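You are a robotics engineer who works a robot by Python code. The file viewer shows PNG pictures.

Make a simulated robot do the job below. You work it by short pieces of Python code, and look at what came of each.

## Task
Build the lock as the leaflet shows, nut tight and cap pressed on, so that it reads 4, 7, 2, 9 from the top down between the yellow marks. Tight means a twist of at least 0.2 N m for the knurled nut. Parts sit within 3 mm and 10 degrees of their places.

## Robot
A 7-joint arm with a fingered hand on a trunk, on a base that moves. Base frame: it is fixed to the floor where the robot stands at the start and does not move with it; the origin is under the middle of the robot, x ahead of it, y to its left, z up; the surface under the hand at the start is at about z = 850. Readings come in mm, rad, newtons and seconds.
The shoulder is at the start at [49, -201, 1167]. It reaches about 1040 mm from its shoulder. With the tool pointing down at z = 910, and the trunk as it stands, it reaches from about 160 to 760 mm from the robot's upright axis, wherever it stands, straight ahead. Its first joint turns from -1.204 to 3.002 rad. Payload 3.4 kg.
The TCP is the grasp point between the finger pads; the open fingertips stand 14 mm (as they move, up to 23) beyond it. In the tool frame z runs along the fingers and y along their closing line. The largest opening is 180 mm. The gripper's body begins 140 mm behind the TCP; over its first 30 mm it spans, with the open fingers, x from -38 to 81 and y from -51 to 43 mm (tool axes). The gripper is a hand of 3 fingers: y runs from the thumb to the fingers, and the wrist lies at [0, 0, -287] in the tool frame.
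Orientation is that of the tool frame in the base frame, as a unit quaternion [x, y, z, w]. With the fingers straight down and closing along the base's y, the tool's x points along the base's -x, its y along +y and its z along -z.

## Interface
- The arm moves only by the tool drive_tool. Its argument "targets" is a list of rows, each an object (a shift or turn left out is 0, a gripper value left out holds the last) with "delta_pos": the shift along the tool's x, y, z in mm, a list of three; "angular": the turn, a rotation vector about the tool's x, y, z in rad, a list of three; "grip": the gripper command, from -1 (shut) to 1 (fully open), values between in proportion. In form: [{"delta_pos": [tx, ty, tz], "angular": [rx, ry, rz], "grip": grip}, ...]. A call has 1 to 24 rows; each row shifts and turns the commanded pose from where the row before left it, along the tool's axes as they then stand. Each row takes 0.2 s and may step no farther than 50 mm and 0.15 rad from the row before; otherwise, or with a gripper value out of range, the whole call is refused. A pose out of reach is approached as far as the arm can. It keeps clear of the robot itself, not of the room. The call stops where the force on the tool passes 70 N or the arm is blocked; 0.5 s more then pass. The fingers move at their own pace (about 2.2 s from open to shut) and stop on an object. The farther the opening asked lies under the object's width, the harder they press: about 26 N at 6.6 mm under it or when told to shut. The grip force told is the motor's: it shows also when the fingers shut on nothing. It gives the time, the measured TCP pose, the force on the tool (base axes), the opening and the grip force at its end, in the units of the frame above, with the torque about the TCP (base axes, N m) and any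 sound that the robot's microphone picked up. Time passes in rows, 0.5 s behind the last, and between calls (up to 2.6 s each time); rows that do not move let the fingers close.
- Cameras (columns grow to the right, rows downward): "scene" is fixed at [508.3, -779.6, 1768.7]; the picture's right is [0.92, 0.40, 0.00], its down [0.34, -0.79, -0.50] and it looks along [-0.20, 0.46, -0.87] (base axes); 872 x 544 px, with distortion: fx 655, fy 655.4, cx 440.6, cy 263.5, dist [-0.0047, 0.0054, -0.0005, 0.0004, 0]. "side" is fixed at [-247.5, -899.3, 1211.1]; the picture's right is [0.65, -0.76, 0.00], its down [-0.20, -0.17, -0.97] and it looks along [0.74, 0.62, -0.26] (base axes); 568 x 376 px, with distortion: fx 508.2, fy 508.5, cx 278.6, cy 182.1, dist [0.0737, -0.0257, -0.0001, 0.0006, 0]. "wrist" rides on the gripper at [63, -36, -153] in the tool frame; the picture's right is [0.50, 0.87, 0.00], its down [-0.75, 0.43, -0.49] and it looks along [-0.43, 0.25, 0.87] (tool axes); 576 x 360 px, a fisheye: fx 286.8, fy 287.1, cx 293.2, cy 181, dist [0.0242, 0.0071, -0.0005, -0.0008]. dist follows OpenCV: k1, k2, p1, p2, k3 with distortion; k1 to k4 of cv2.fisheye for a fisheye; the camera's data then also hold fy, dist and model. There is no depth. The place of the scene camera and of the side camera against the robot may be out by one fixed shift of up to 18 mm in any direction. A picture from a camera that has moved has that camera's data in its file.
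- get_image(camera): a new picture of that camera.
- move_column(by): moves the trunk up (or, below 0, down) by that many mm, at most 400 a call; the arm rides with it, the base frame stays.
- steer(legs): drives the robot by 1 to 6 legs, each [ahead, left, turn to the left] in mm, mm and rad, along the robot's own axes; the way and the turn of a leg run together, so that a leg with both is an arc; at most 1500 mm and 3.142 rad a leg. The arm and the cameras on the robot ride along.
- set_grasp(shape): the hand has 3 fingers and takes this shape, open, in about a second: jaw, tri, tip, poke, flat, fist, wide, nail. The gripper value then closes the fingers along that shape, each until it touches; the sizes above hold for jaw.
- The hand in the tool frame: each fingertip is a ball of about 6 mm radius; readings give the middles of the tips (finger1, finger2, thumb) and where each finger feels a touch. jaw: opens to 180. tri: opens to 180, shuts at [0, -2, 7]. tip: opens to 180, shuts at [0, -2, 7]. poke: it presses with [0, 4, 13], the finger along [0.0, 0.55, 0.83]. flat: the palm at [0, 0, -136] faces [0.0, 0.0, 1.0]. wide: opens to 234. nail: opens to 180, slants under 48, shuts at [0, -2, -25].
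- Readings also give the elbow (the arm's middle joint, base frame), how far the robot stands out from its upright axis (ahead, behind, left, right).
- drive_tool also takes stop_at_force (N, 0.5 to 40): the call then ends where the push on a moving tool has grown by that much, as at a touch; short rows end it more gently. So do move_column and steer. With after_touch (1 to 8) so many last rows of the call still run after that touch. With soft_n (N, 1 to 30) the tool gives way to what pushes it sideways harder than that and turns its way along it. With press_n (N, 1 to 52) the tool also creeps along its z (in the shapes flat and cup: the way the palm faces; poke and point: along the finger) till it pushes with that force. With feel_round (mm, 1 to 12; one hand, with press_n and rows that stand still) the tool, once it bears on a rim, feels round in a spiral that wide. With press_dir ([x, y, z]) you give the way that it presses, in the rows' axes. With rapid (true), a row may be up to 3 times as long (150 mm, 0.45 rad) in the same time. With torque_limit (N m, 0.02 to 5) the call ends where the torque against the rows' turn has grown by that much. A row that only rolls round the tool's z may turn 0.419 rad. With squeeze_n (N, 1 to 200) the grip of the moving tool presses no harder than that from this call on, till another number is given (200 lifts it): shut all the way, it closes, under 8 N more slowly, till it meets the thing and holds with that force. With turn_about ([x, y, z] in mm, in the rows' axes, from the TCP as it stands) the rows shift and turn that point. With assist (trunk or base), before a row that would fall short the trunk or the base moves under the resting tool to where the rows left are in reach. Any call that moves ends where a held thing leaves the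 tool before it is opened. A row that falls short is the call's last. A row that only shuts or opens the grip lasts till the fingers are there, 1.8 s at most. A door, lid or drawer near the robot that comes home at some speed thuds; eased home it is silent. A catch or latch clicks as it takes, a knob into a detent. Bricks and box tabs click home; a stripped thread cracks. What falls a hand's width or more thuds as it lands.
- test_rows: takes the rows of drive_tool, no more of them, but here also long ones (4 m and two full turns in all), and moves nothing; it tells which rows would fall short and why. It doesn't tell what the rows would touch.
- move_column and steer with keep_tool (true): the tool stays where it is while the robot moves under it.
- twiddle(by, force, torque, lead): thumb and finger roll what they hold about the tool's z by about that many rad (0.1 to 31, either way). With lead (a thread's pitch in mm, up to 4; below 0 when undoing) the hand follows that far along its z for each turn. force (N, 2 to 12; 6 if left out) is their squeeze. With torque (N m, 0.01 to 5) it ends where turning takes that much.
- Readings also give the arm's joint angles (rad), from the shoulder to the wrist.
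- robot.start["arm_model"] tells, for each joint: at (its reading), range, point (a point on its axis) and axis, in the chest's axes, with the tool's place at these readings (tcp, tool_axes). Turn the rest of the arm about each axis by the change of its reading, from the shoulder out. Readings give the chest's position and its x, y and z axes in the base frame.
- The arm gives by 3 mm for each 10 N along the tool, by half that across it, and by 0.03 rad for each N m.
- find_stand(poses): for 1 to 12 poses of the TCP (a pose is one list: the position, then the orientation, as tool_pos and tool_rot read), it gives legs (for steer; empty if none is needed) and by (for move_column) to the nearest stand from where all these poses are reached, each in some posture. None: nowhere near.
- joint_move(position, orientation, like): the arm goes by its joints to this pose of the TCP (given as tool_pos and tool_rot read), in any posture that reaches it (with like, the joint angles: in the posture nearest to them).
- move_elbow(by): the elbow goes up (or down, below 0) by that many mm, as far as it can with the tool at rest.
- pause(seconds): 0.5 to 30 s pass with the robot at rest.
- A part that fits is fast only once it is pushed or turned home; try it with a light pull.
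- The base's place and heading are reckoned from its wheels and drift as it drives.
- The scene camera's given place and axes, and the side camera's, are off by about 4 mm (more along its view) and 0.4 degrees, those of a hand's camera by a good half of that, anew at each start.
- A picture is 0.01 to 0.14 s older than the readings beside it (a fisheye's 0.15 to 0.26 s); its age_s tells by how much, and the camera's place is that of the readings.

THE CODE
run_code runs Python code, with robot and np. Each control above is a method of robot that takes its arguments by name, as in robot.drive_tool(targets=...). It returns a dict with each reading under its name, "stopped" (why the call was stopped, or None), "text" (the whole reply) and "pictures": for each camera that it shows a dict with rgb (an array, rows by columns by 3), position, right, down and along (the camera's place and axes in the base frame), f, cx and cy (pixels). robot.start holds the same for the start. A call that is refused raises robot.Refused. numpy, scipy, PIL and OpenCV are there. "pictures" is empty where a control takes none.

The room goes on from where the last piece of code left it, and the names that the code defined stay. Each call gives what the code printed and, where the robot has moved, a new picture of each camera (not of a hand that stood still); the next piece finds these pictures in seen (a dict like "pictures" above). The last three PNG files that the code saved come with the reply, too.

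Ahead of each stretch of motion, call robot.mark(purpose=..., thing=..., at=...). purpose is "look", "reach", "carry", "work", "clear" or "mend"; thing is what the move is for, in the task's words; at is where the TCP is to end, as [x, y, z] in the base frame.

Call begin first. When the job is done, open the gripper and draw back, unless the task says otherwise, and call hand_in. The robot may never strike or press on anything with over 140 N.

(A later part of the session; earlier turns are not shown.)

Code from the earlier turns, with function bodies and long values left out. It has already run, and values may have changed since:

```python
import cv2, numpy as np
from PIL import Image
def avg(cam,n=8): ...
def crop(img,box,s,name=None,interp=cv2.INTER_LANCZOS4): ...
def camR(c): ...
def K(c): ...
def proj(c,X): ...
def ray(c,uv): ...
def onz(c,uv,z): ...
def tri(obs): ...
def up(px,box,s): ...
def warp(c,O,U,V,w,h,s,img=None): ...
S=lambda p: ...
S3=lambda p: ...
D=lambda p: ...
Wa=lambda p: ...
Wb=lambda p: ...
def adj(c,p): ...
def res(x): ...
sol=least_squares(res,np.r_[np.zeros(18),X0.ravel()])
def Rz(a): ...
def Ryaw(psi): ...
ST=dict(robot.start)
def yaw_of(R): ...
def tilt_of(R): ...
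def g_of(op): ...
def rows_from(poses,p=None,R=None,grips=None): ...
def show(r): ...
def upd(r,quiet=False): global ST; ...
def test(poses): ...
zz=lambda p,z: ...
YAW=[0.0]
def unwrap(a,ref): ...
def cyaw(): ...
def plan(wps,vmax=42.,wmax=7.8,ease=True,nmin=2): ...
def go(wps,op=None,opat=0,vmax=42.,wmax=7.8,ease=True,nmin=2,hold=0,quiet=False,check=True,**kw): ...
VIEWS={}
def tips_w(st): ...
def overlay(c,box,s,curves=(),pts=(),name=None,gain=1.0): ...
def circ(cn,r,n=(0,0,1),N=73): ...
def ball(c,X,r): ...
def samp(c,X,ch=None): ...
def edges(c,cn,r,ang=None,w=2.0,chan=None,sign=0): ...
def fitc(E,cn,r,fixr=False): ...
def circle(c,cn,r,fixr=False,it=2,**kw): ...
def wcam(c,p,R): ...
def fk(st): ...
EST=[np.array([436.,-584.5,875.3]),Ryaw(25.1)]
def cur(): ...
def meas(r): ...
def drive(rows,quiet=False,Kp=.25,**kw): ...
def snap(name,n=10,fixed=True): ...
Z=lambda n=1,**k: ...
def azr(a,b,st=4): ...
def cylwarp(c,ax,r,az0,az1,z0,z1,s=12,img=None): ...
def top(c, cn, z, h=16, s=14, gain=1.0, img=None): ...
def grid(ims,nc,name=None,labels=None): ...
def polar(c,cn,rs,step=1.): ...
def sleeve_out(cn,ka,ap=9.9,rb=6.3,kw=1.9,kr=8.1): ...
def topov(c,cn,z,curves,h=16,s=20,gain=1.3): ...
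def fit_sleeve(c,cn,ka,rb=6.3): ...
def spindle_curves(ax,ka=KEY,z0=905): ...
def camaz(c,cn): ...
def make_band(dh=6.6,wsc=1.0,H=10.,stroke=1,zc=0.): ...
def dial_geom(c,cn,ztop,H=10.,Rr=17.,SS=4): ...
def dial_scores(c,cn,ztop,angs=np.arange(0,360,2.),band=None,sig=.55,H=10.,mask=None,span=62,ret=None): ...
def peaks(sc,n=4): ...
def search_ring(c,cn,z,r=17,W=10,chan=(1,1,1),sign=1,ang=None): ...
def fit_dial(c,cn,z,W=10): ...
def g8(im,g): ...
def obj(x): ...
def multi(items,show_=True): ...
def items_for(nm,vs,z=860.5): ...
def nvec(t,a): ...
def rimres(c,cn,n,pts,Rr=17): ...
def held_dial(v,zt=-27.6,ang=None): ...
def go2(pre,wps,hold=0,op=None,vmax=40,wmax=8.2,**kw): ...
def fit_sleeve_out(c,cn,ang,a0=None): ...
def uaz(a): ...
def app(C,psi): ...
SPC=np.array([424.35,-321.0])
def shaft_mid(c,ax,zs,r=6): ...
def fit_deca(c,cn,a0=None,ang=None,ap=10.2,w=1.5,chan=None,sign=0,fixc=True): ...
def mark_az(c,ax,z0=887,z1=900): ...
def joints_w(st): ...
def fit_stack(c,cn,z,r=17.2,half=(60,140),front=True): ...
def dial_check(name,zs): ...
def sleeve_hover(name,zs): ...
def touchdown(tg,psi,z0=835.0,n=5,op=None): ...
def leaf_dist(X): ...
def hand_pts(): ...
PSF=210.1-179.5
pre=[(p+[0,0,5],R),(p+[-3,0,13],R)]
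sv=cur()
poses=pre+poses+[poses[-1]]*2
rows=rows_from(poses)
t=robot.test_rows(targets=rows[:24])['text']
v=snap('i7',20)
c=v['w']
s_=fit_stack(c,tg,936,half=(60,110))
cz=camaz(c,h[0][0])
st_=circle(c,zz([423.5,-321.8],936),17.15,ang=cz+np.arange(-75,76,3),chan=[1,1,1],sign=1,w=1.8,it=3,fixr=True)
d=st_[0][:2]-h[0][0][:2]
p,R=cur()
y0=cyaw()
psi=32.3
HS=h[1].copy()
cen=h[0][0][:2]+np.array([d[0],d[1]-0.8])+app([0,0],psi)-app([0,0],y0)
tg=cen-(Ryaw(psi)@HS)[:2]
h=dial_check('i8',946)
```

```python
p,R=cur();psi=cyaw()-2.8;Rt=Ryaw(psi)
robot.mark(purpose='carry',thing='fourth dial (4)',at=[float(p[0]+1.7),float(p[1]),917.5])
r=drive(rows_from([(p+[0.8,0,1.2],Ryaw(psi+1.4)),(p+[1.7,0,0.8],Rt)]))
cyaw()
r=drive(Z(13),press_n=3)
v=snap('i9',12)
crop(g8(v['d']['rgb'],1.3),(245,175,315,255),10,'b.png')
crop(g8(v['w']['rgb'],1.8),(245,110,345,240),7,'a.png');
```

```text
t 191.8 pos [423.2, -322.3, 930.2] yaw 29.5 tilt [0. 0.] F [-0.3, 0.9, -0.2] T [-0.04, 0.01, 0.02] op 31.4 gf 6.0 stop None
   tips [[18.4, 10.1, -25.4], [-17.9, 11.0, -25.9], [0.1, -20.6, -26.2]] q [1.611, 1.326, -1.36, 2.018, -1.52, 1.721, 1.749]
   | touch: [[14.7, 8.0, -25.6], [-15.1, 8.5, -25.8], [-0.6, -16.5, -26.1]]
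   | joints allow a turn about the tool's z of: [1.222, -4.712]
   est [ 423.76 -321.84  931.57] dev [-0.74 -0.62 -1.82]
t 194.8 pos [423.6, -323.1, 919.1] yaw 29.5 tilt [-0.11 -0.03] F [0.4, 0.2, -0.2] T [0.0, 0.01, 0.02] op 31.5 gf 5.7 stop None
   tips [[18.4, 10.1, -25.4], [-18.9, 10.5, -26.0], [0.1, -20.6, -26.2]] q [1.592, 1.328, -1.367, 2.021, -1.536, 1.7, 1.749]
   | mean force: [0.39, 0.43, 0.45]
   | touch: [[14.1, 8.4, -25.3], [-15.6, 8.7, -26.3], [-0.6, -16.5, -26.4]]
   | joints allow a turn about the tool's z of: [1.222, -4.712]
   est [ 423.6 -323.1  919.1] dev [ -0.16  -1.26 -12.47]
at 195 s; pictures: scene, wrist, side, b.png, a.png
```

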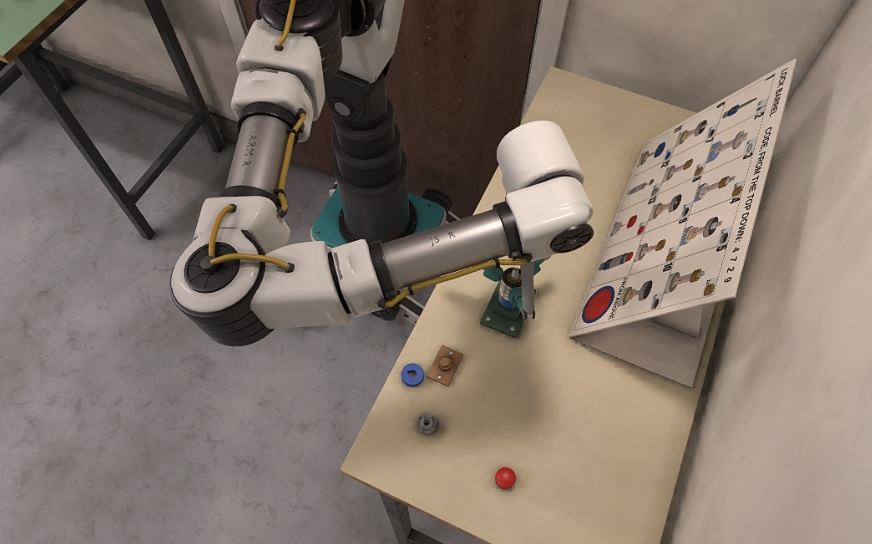

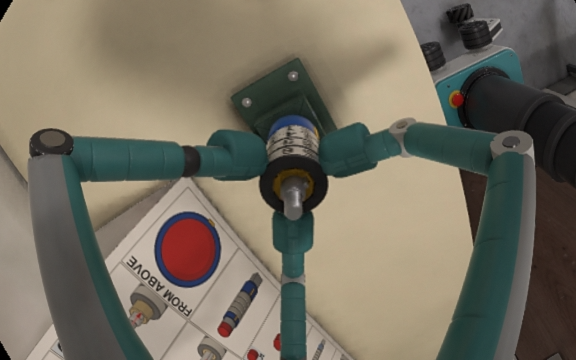

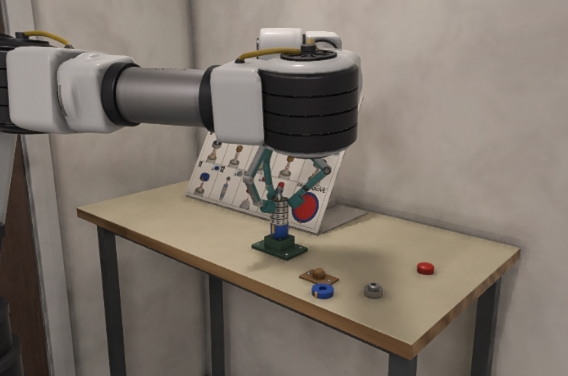

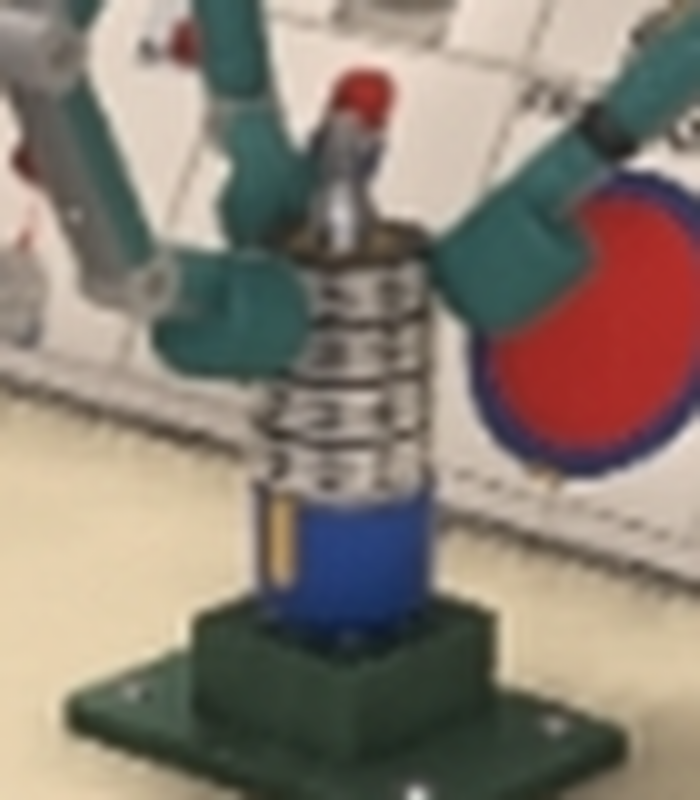

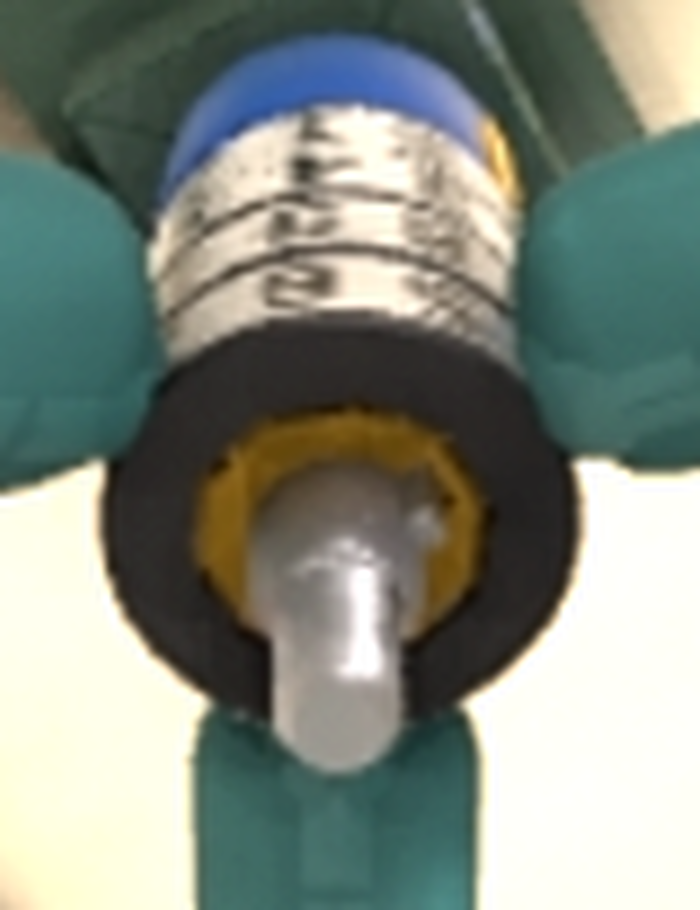

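```python
ims=[]
cs=adj(avg('scene',12),sol.x[:6])
for nm,c in (('scene',cs),('b2',VIEWS['b2']['w']),('h5',VIEWS['h5']['w']),('b1',VIEWS['b1']['w'])):
    im=top(c,[355,-490],855,h=80,s=4,gain=1.3).copy()
    for k in range(-60,61,20):
        cv2.line(im,(int((80-k)*4),0),(int((80-k)*4),8),(0,0,0),1);cv2.line(im,(0,int((80-k)*4)),(8,int((80-k)*4)),(0,0,0),1)
    cv2.putText(im,nm,(20,30),0,0.8,(0,0,0),2)
    ims.append(im)
Image.fromarray(np.vstack([np.hstack(ims[:2]),np.hstack(ims[2:])])).save('a.png')
crop(g8(avg('side',12)['rgb'],1.3),(290,255,400,310),10,'b.png');
```

```text
at 195 s; pictures: a.png, b.png
```

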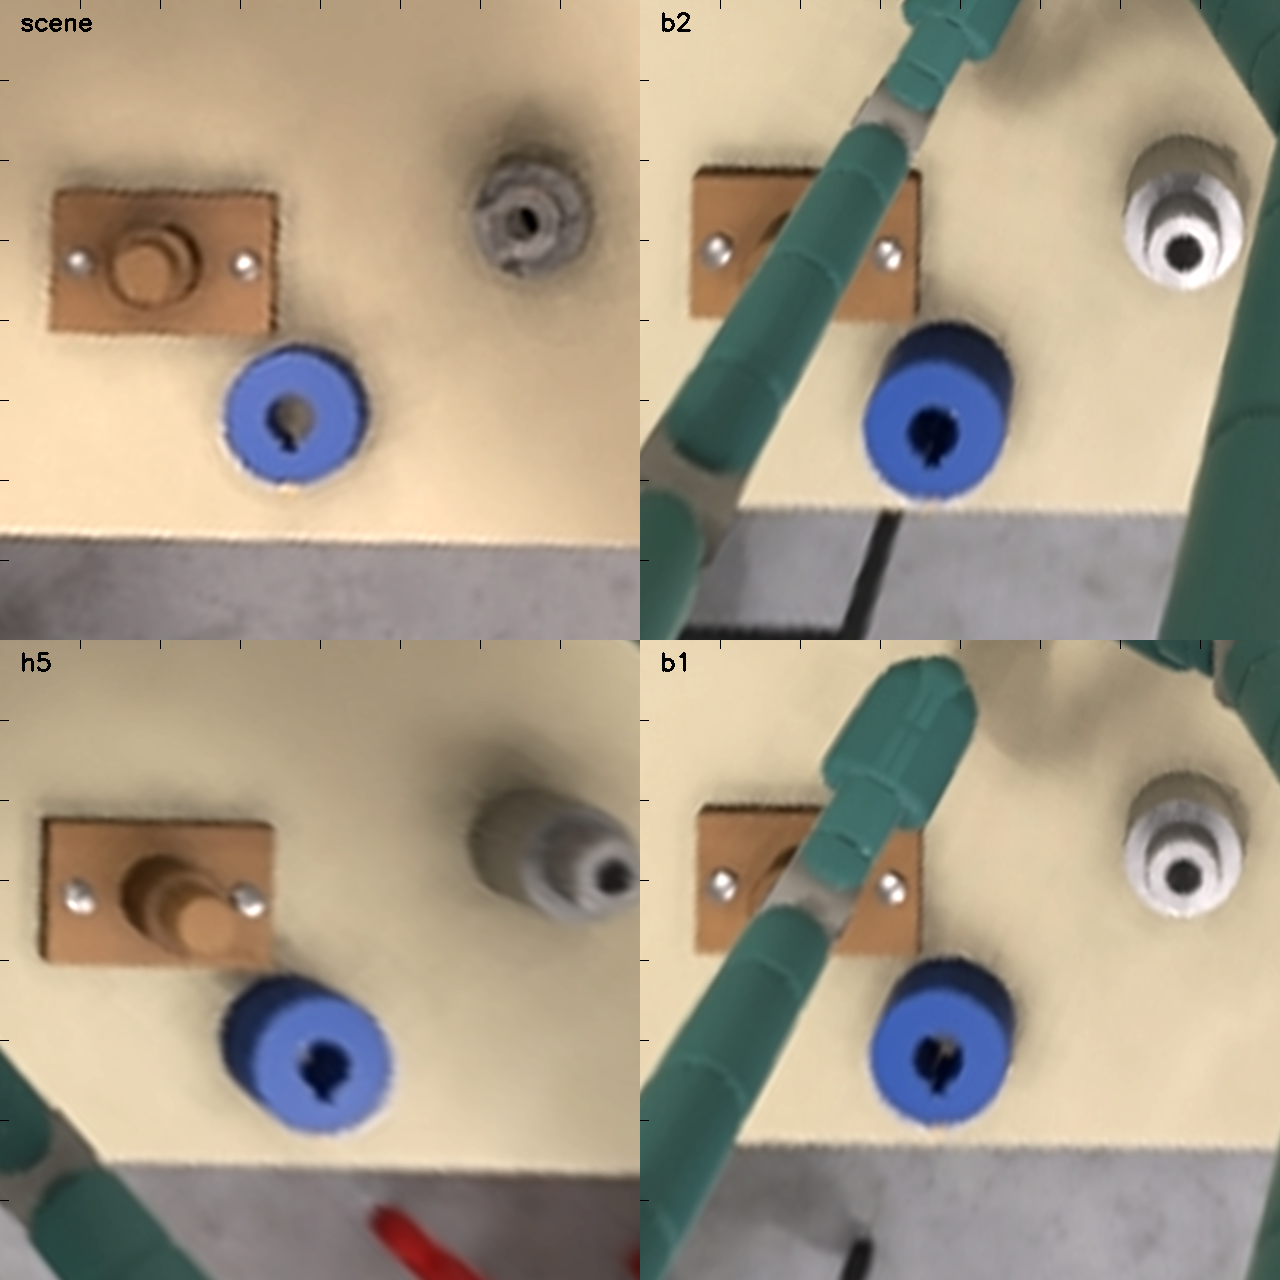

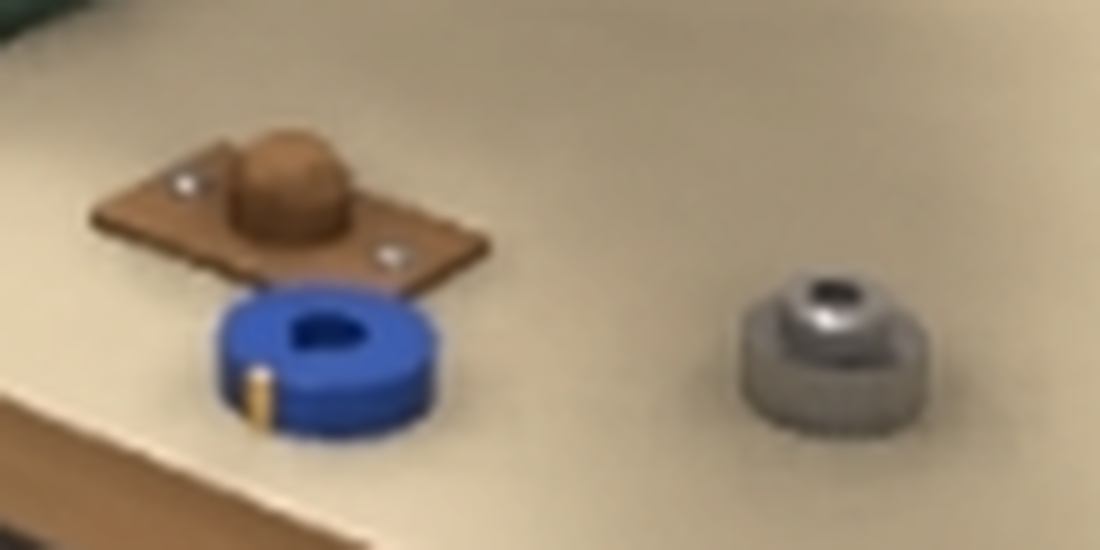

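```python
p,R=cur()
robot.mark(purpose='clear',thing='fourth dial (4)',at=[float(p[0]),float(p[1]),970.])
drive(Z(1,grip=g_of(45)),quiet=True)
print(ST['opening'],ST['tool_pos'],ST['wrist_force'])
p,R=cur();psi=60
tg=app([333.5,-484],psi)
pre=[(np.r_[p[:2],z],R) for z in (p[2]+10,p[2]+28,p[2]+50)]
robot.mark(purpose='reach',thing='blue collar',at=[float(tg[0]),float(tg[1]),868.])
r=go2(pre,[([p[0]-22,p[1]-38,978],37),([tg[0]+14,tg[1]+26,915],57),(zz(tg,868),psi)],hold=2)
v=snap('j1',20);c=v['w']
def fit_collar(c,cn,z,ka=180,ang=None):
    o=circle(c,zz(cn,z),17,ang=ang,chan=[1,0,-1],sign=1,w=3,it=3)
    b=circle(c,o[0],6.3,ang=ka+np.arange(35,326,4),chan=[0,0,1],sign=1,w=1.5,it=3)
    return o,b
cz=camaz(c,zz(tg,860))
o,b=fit_collar(c,tg,860,ang=cz+np.arange(100,261,4));print(o,b)
Image.fromarray(topov(c,o[0],860,[circ(o[0],o[1])]+sleeve_out(b[0],180)[1:],h=24,s=16,gain=1.8)).save('a.png')
crop(g8(avg('side',16)['rgb'],1.3),(255,180,305,250),14,'b.png');
```

```text
44.2 [423.5, -323.3, 919.0] [-0.5, -0.6, 0.2]
t 198.8 pos [332.3, -486.5, 867.7] yaw 59.7 tilt [0. 0.] F [0.7, 0.2, 0.1] T [0.0, 0.0, -0.01] op 45.0 gf 0.1 stop None
   tips [[25.4, 13.7, -24.7], [-25.4, 14.1, -25.5], [0.8, -29.0, -24.9]] q [1.555, 1.805, -1.513, 2.005, -1.576, 1.517, 0.731]
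   | mean force: [-0.19, 0.19, 0.04]
   | joints allow a turn about the tool's z of: [2.269, -3.665]
   est [ 333.2  -486.42  867.92] dev [-1.2 -0.1 -0.3]
(array([ 335.26, -486.24,  860.  ]), np.float64(17.049238943192947), np.float64(0.052422826751612916)) (array([ 335.34, -485.94,  860.  ]), np.float64(6.18598259338134), np.float64(0.05232677135801023))
at 199 s; pictures: scene, wrist, side, a.png, b.png
```

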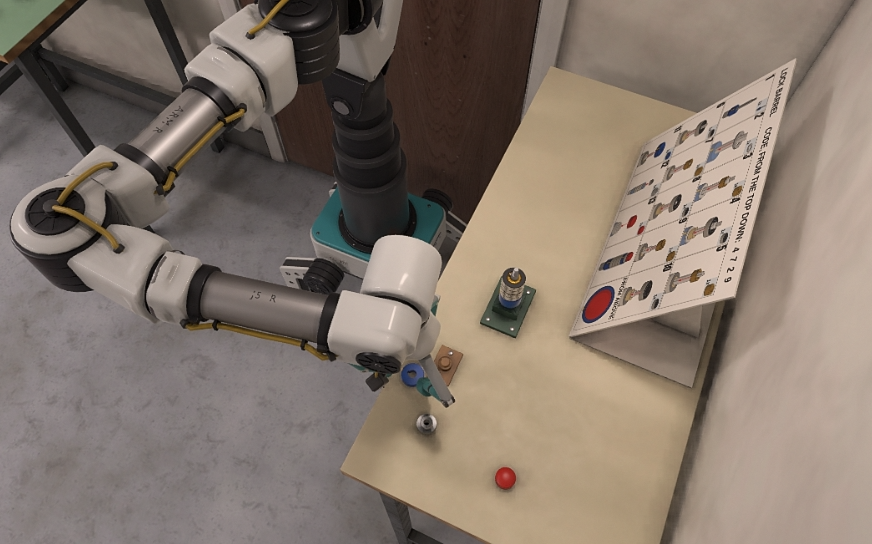

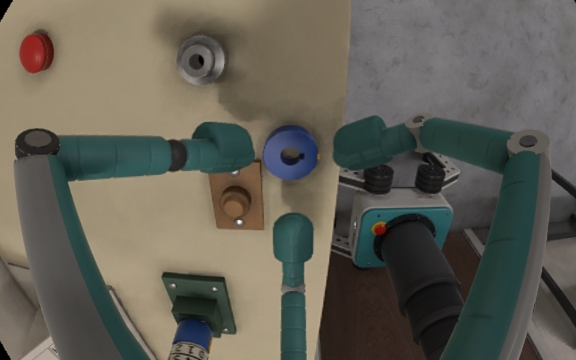

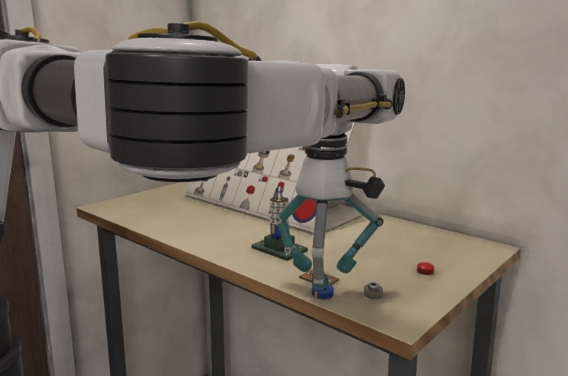

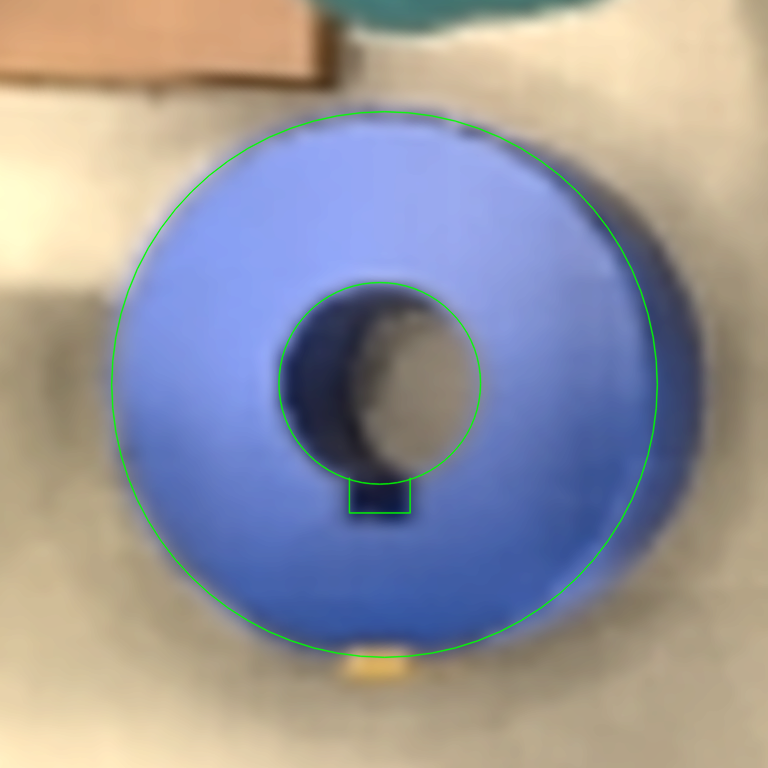

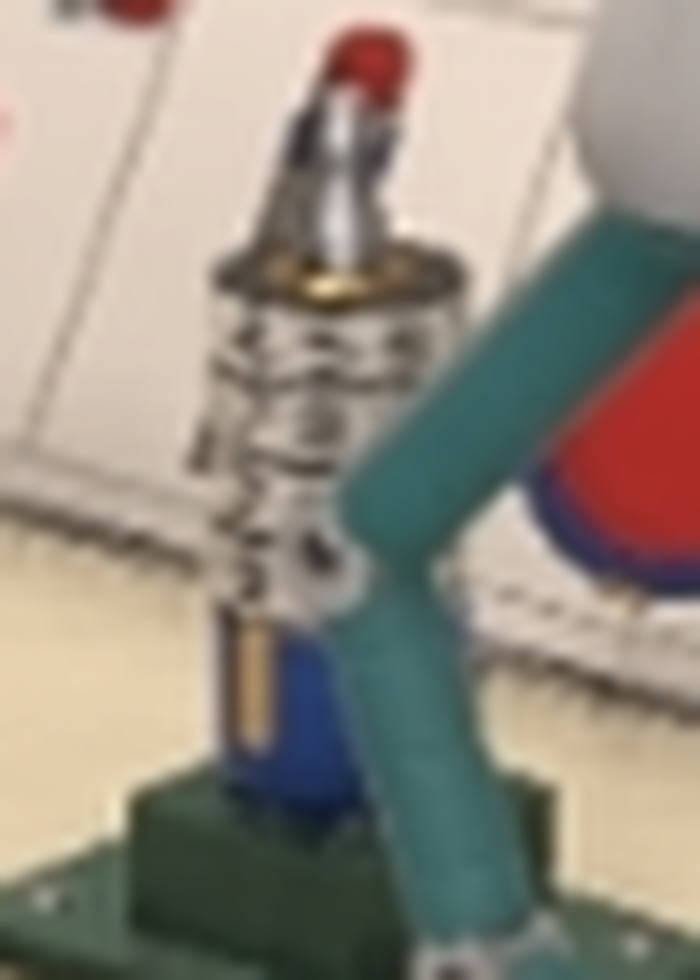

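```python
tg=b[0][:2]+[-0.4,0]
robot.mark(purpose='reach',thing='blue collar',at=[float(tg[0]),float(tg[1]),832.])
r=touchdown(tg,60,834)
v=snap('j2',16);c=v['w'];p,R=v['est']
cz=camaz(c,zz(tg,860))
o,b=fit_collar(c,tg,860,ang=cz+np.arange(100,261,4));print(o,b,'off',b[0][:2]-p[:2],'tool',R.T@(b[0]-p))
overlay(c,(195,100,395,280),4,[circ(o[0],o[1])],name='a.png',gain=1.8)
```

```text
t 201.3 pos [335.5, -483.9, 833.0] yaw 60.3 tilt [ 0.16 -0.04] F [0.1, -0.8, 3.3] T [-0.05, -0.09, 0.02] op 45.2 gf 0.0 stop None
   tips [[25.4, 13.7, -24.7], [-25.4, 14.1, -25.5], [0.8, -29.0, -24.9]] q [1.503, 1.789, -1.567, 1.993, -1.611, 1.415, 0.73]
   | mean force: [0.19, 0.02, 0.58]
   | touch: [-, -, [0.1, -29.7, -18.0]]
   | joints allow a turn about the tool's z of: [2.269, -3.665]
   est [ 335.5 -483.9  833. ] dev [ 0.67  1.61 -1.02]
(array([ 335.02, -483.64,  860.  ]), np.float64(17.065137682608384), np.float64(0.04397115501195614)) (array([ 334.93, -483.49,  860.  ]), np.float64(6.301721786422951), np.float64(0.05039668134894626)) off [-0.57  0.41] tool [ -0.08   0.68 -27.  ]
at 201 s; pictures: scene, wrist, side, a.png
```

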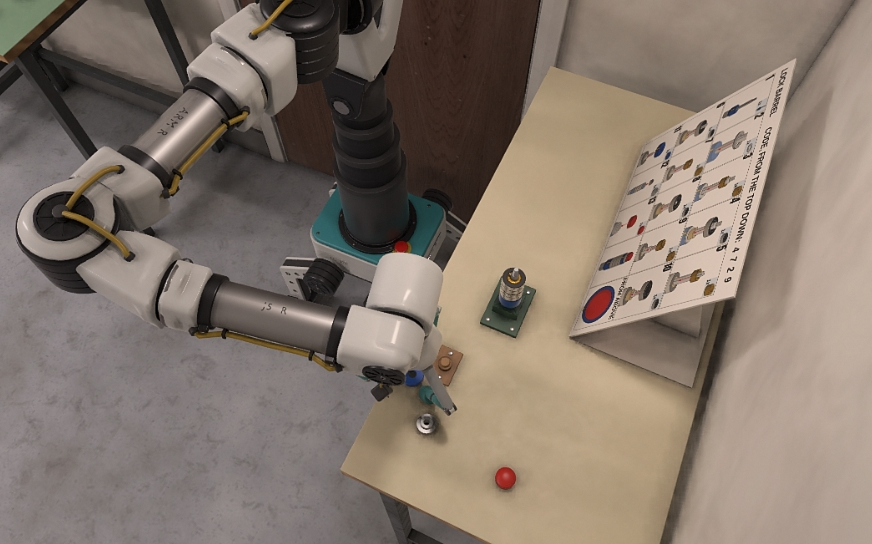

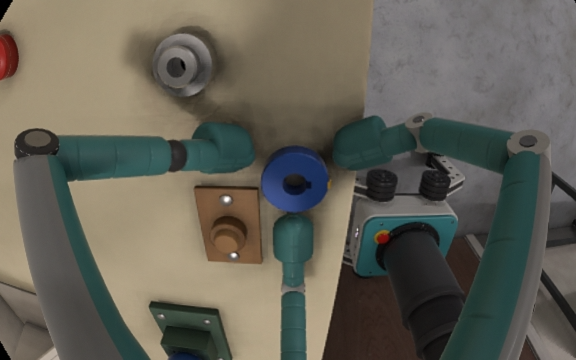

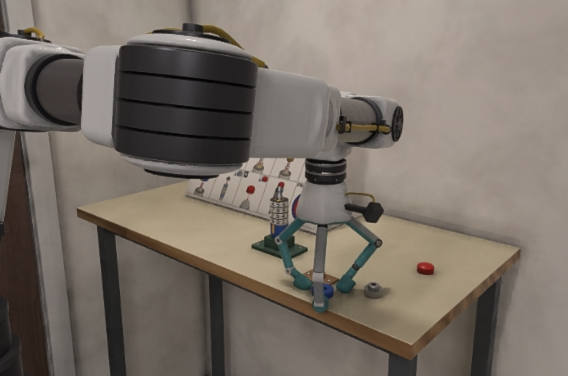

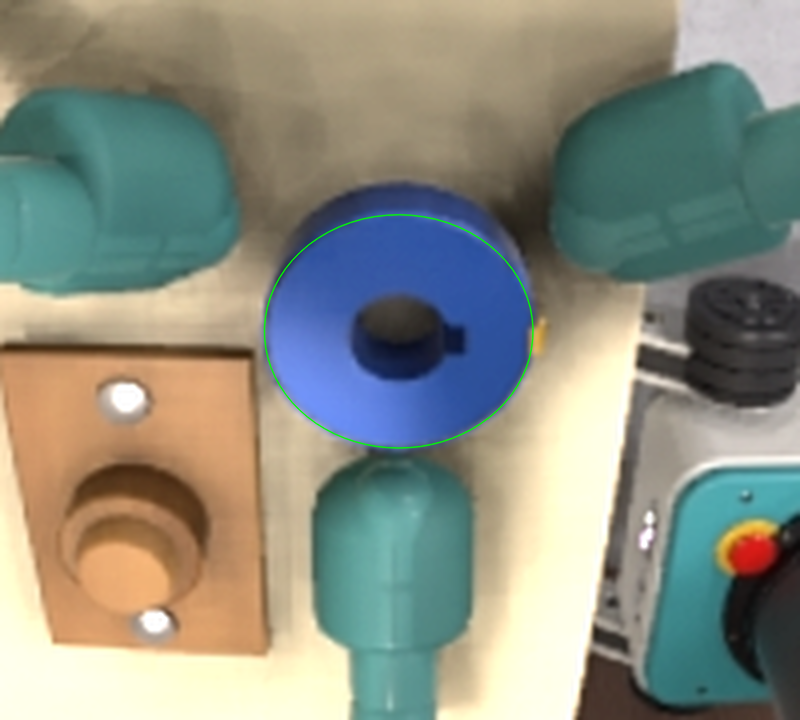

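```python
robot.mark(purpose='reach',thing='blue collar',at=[float(x) for x in cur()[0]])
r=drive(Z(3,grip=-1),press_n=3,squeeze_n=6)
def held_collar(v,ka,zt=-28):
    c=v['w'];p,R=v['est'];cn=p+R@[0,0,zt];cz=camaz(c,cn)
    b=circle(c,cn,6.3,ang=ka+np.arange(35,326,4),chan=[0,0,1],sign=1,w=2,it=3)
    a=np.arange(ka-25,ka+25,.25);t=np.radians(a)
    def prof(rr): return samp(c,b[0]+rr*np.c_[np.cos(t),np.sin(t),0*t])
    k=np.mean([prof(x)[:,2] for x in (7.0,7.4,7.8)],0);m=k<(k.min()+np.percentile(k,80))/2;kw=a[m].mean()
    y=np.mean([prof(x)@[1,0,-1.] for x in (17.2,17.6)],0);m=y>(y.max()+np.median(y))/2
    return b,R.T@(b[0]-p),kw,a[m].mean()
v=snap('j3',20);c=v['w'];p,R=v['est']
hc=held_collar(v,179);print(hc,cyaw())
Image.fromarray(topov(c,hc[0][0],hc[0][0][2],[circ(hc[0][0],17.1)]+sleeve_out(hc[0][0],hc[2])[1:],h=24,s=16,gain=1.8)).save('a.png')
```

```text
t 203.0 pos [336.2, -484.5, 831.4] yaw 60.1 tilt [0. 0.] F [-0.3, -0.8, 3.8] T [0.0, 0.02, 0.01] op 30.7 gf 5.9 stop None
   tips [[18.2, 10.5, -24.3], [-19.6, 9.7, -25.4], [0.5, -20.6, -25.3]] q [1.499, 1.787, -1.567, 1.991, -1.611, 1.412, 0.73]
   | mean force: [0.43, 0.03, 1.19]
   | touch: [[13.6, 7.6, -24.0], [-15.4, 7.2, -25.7], [0.6, -16.6, -24.8]]
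   | joints allow a turn about the tool's z of: [2.269, -3.665]
   est [ 336.2 -484.5  831.4] dev [ 0.7 -0.6 -1.6]
((array([ 336.11, -484.39,  859.4 ]), np.float64(6.3242873412729885), np.float64(0.052418543953140606)), array([ -0.06,   0.11, -28.  ]), np.float64(180.0), np.float64(179.875)) 60.10955552200042
at 203 s; pictures: scene, wrist, side, a.png
```

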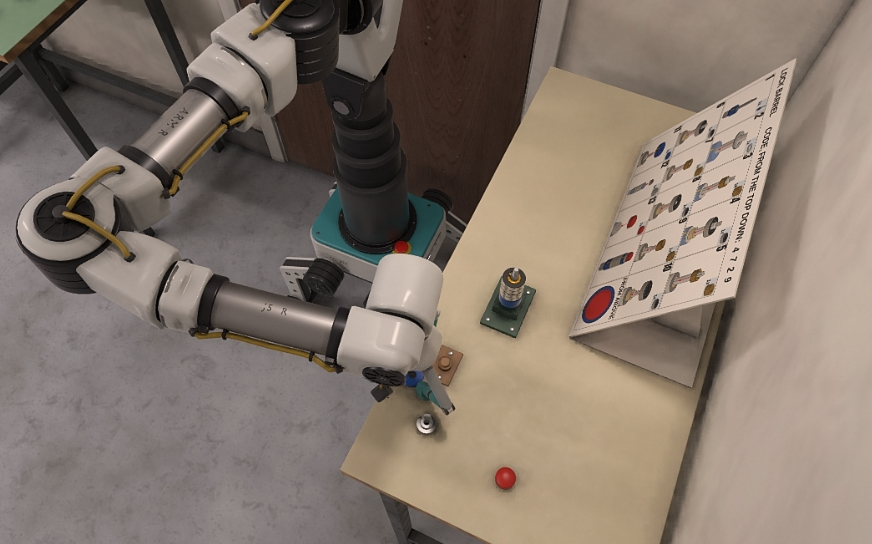

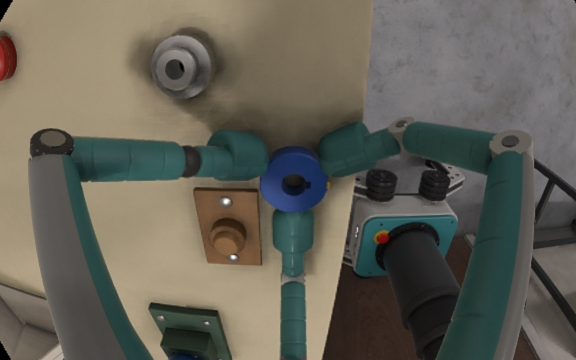

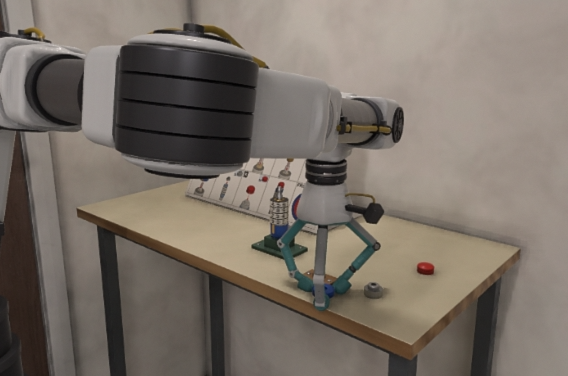

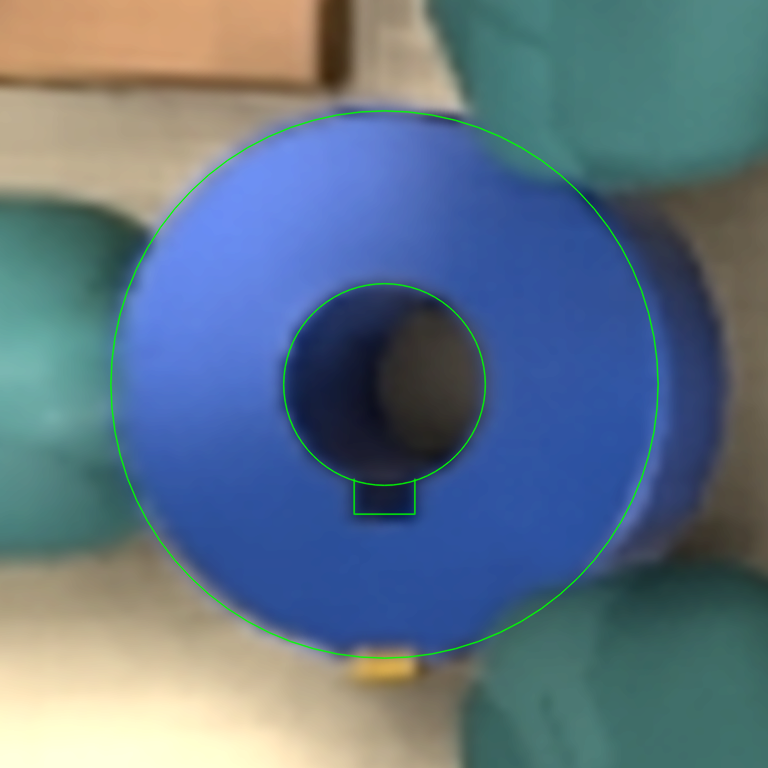

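```python
HS=hc[1].copy();psi=60.1-2.2
p,R=cur()
tg=app(SPC,psi)-(Ryaw(psi)@HS)[:2]+[-0.4,1.0]
robot.mark(purpose='carry',thing='blue collar',at=[float(tg[0]),float(tg[1]),928.])
pre=[(p+[0,0,dz],R) for dz in (5,13,30)]
r=go2(pre,[([p[0]+14,p[1]+25,915],59.5),([tg[0]-22,tg[1]-40,972],psi),(zz(tg,965),psi)],hold=2)
v=snap('j4',20);c=v['w'];p,R=v['est']
hc=held_collar(v,177.8);print(hc,cyaw())
cz=camaz(c,hc[0][0])
st_=circle(c,zz([423.5,-321.8],946),17.15,ang=cz+np.arange(-60,61,3),chan=[1,1,1],sign=1,w=1.8,it=3,fixr=True);print('stack',st_,'diff',st_[0][:2]-hc[0][0][:2])
print('mark az',mark_az(c,st_[0]))
overlay(c,(245,80,345,230),7,[circ(hc[0][0],17.1),circ(st_[0],st_[1])]+spindle_curves(st_[0],z0=904.7)[1:4],name='a.png',gain=2.0)
crop(g8(v['d']['rgb'],1.3),(245,160,315,250),10,'b.png');
```

```text
t 205.6 pos [423.8, -324.1, 964.9] yaw 57.7 tilt [-0.15 -0.21] F [0.4, 0.1, 0.3] T [-0.01, 0.0, -0.02] op 29.8 gf 3.7 stop None
   tips [[18.2, 10.5, -24.3], [-17.8, 11.0, -25.8], [0.4, -20.7, -25.2]] q [1.613, 1.307, -1.29, 1.997, -1.491, 1.792, 1.257]
   | mean force: [0.16, -0.01, -0.46]
   | touch: [[14.2, 8.6, -24.9], [-14.9, 8.0, -25.5], [-1.0, -16.2, -25.0]]
   | joints allow a turn about the tool's z of: [1.745, -4.189]
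   est [ 423.89 -322.91  964.97] dev [-0.12 -1.59 -0.1 ]
((array([ 423.91, -323.21,  992.97]), np.float64(6.404619057960164), np.float64(0.09665283357663768)), array([  0.28,  -0.18, -28.  ]), np.float64(176.05), np.float64(176.55)) 57.860509012200104
stack (array([ 424.24, -320.37,  946.  ]), 17.15, np.float64(0.14327375298784517)) diff [0.33 2.84]
mark az 171.0
at 206 s; pictures: scene, wrist, side, a.png, b.png
```

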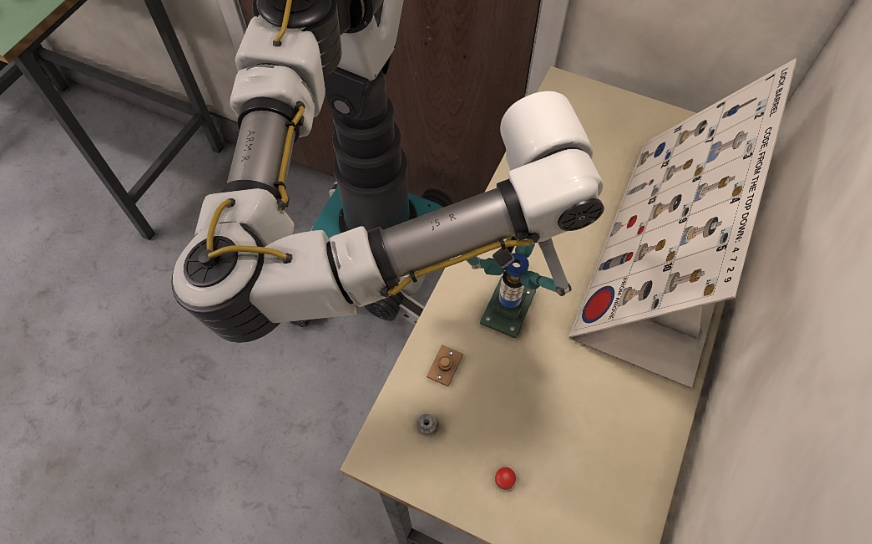

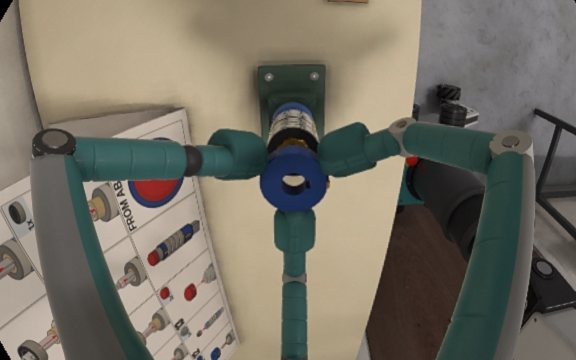

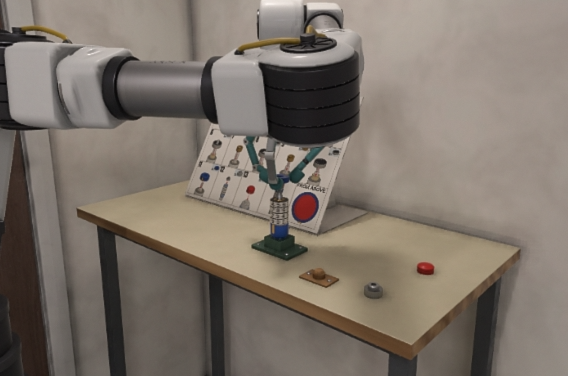

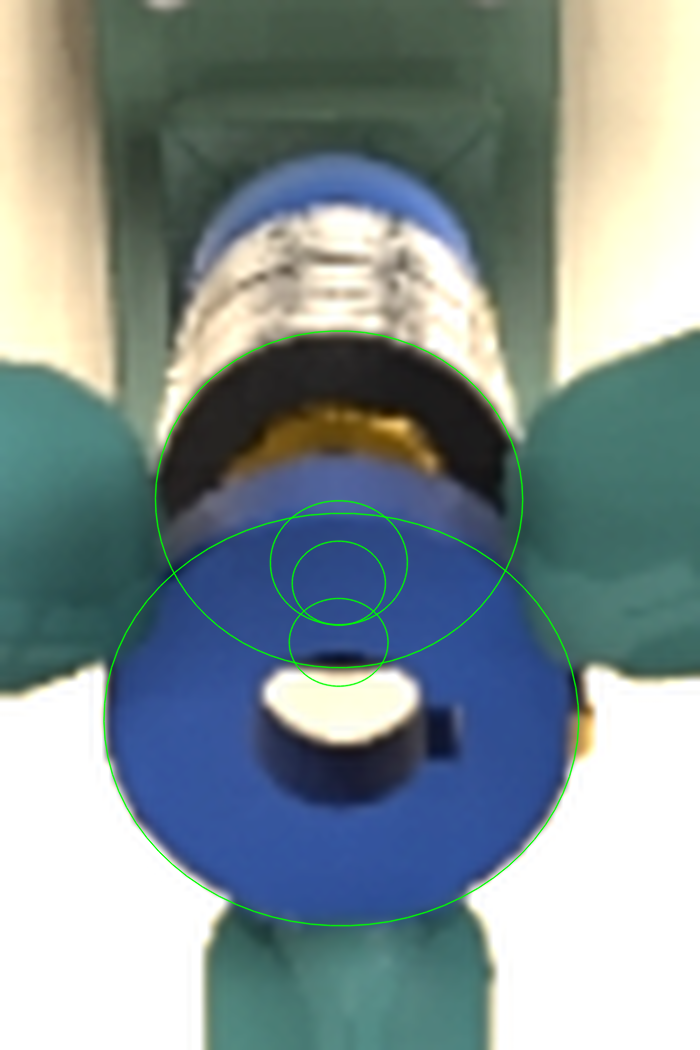

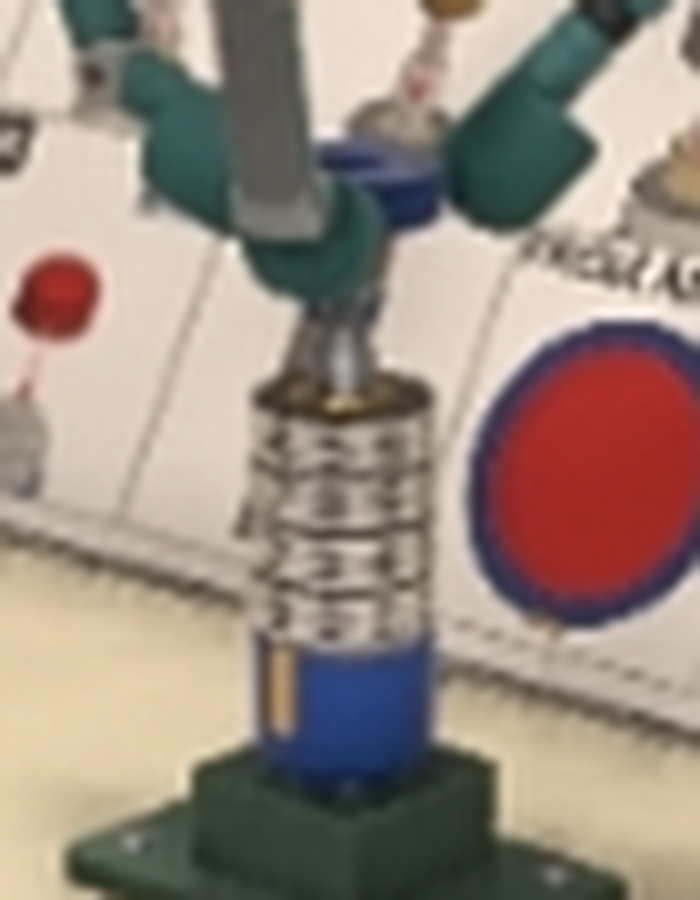

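```python
p,R=cur();tg=p[:2]+[0.3,1.6];psi=cyaw()+1.0;Rt=Ryaw(psi)
robot.mark(purpose='carry',thing='blue collar',at=[float(tg[0]),float(tg[1]),928.])
zs=[962,958,953,949,946,943,940.5,938,935.5,933,930.5,928.5,927]
r=drive(rows_from([(zz(tg,z),Rt) for z in zs]),stop_at_force=3.2);cyaw()
v=snap('j5',12)
crop(g8(v['d']['rgb'],1.3),(245,170,315,250),10,'b.png')
crop(g8(v['w']['rgb'],1.8),(245,110,345,240),7,'a.png');
```

```text
t 208.8 pos [422.4, -322.8, 929.6] yaw 58.8 tilt [-0.26 -0.01] F [0.2, 0.4, 0.2] T [0.01, -0.02, 0.0] op 25.4 gf 5.7 stop stopped in row 13: the force on the tool changed by as much as was asked; the commanded pose now lies on the row's line, as far along as the tool got
   tips [[13.7, 7.7, -27.3], [-15.2, 8.7, -26.5], [0.5, -19.2, -26.0]] q [1.548, 1.321, -1.312, 2.016, -1.536, 1.721, 1.236]
   | touch: [[12.2, 7.3, -27.0], [-14.2, 8.7, -25.1], [-0.5, -16.7, -25.5]]
   | joints allow a turn about the tool's z of: [1.745, -4.189]
   | stopped in row 13: the force on the tool changed by as much as was asked; the commanded pose now lies on the row's line, as far along as the tool got
   est [ 422.4 -322.8  929.6] dev [-1.79 -1.49  2.6 ]
at 209 s; pictures: scene, wrist, side, b.png, a.png
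```

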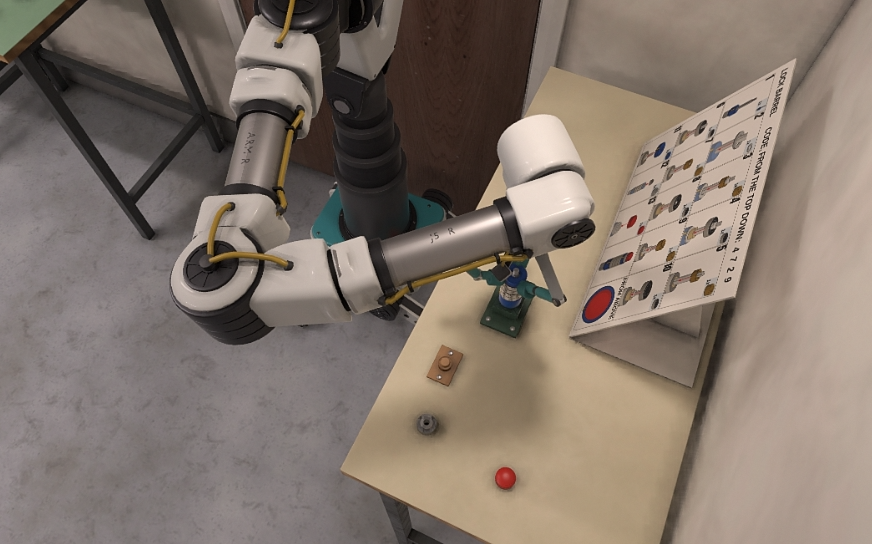

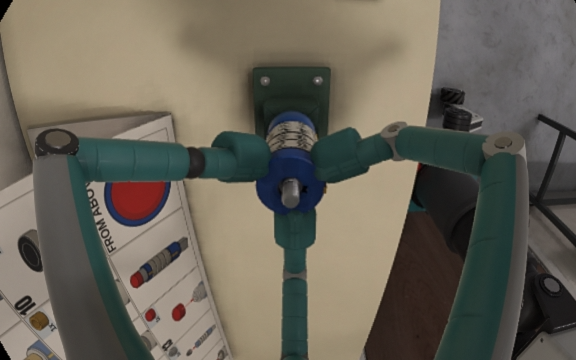

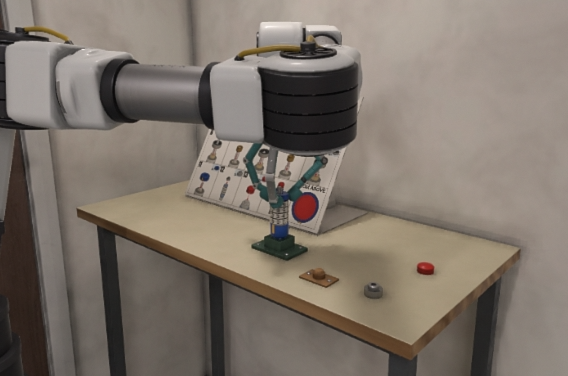

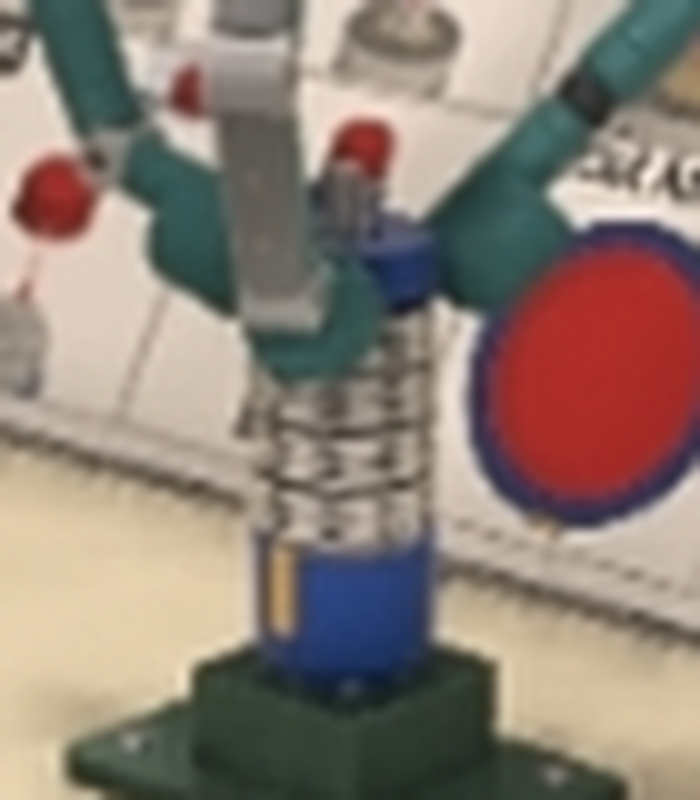

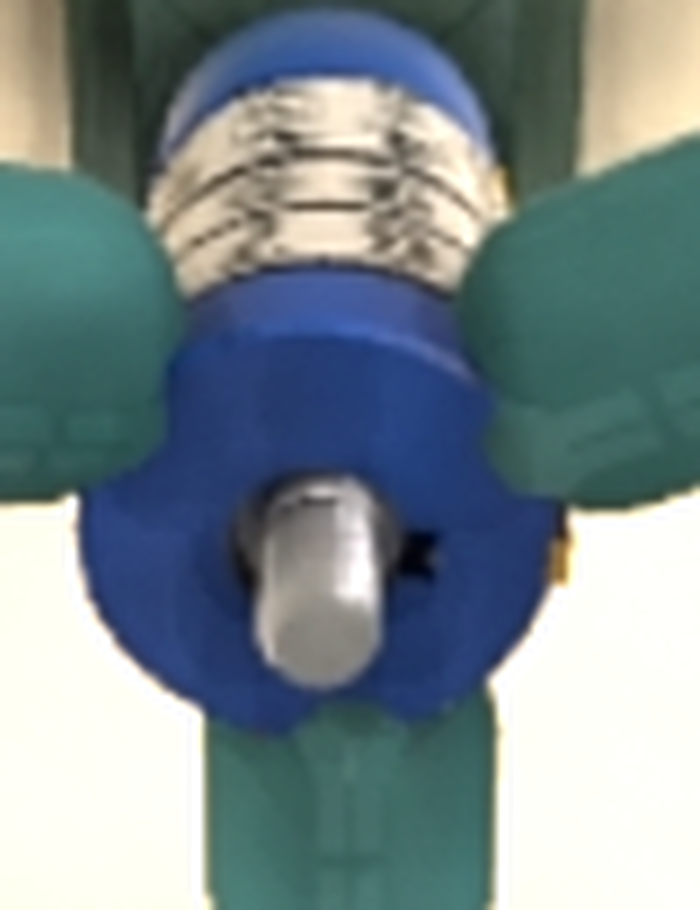

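```python
c=VIEWS['j3']['w'];c1=VIEWS['j1']['w'];cb=VIEWS['b2']['w']
ims=[]
for cc in (c,c1,cb):
    u=proj(cc,np.array([[383,-542,858.]]))[0].astype(int)
    ims.append(crop(g8(cc['rgb'],1.5),(u[0]-40,u[1]-40,u[0]+40,u[1]+40),6))
Image.fromarray(np.hstack(ims)).save('a.png')
# leaflet rectified
o=np.array([531.,81,850]);eu=np.array([.5,0,.866]);ev=np.array([0,-1.,0])
im=warp(VIEWS['i8']['w'],o+eu*110+ev*90,ev,-eu,330,110,4)
im2=warp(VIEWS['g4']['w'],o+eu*110+ev*90,ev,-eu,330,110,4)
im3=warp(VIEWS['h3']['w'],o+eu*110+ev*0,ev,-eu,330,110,4)
Image.fromarray(g8(np.vstack([im,im2,im3]),1.2)).save('b.png')
```

```text
at 209 s; pictures: a.png, b.png
```

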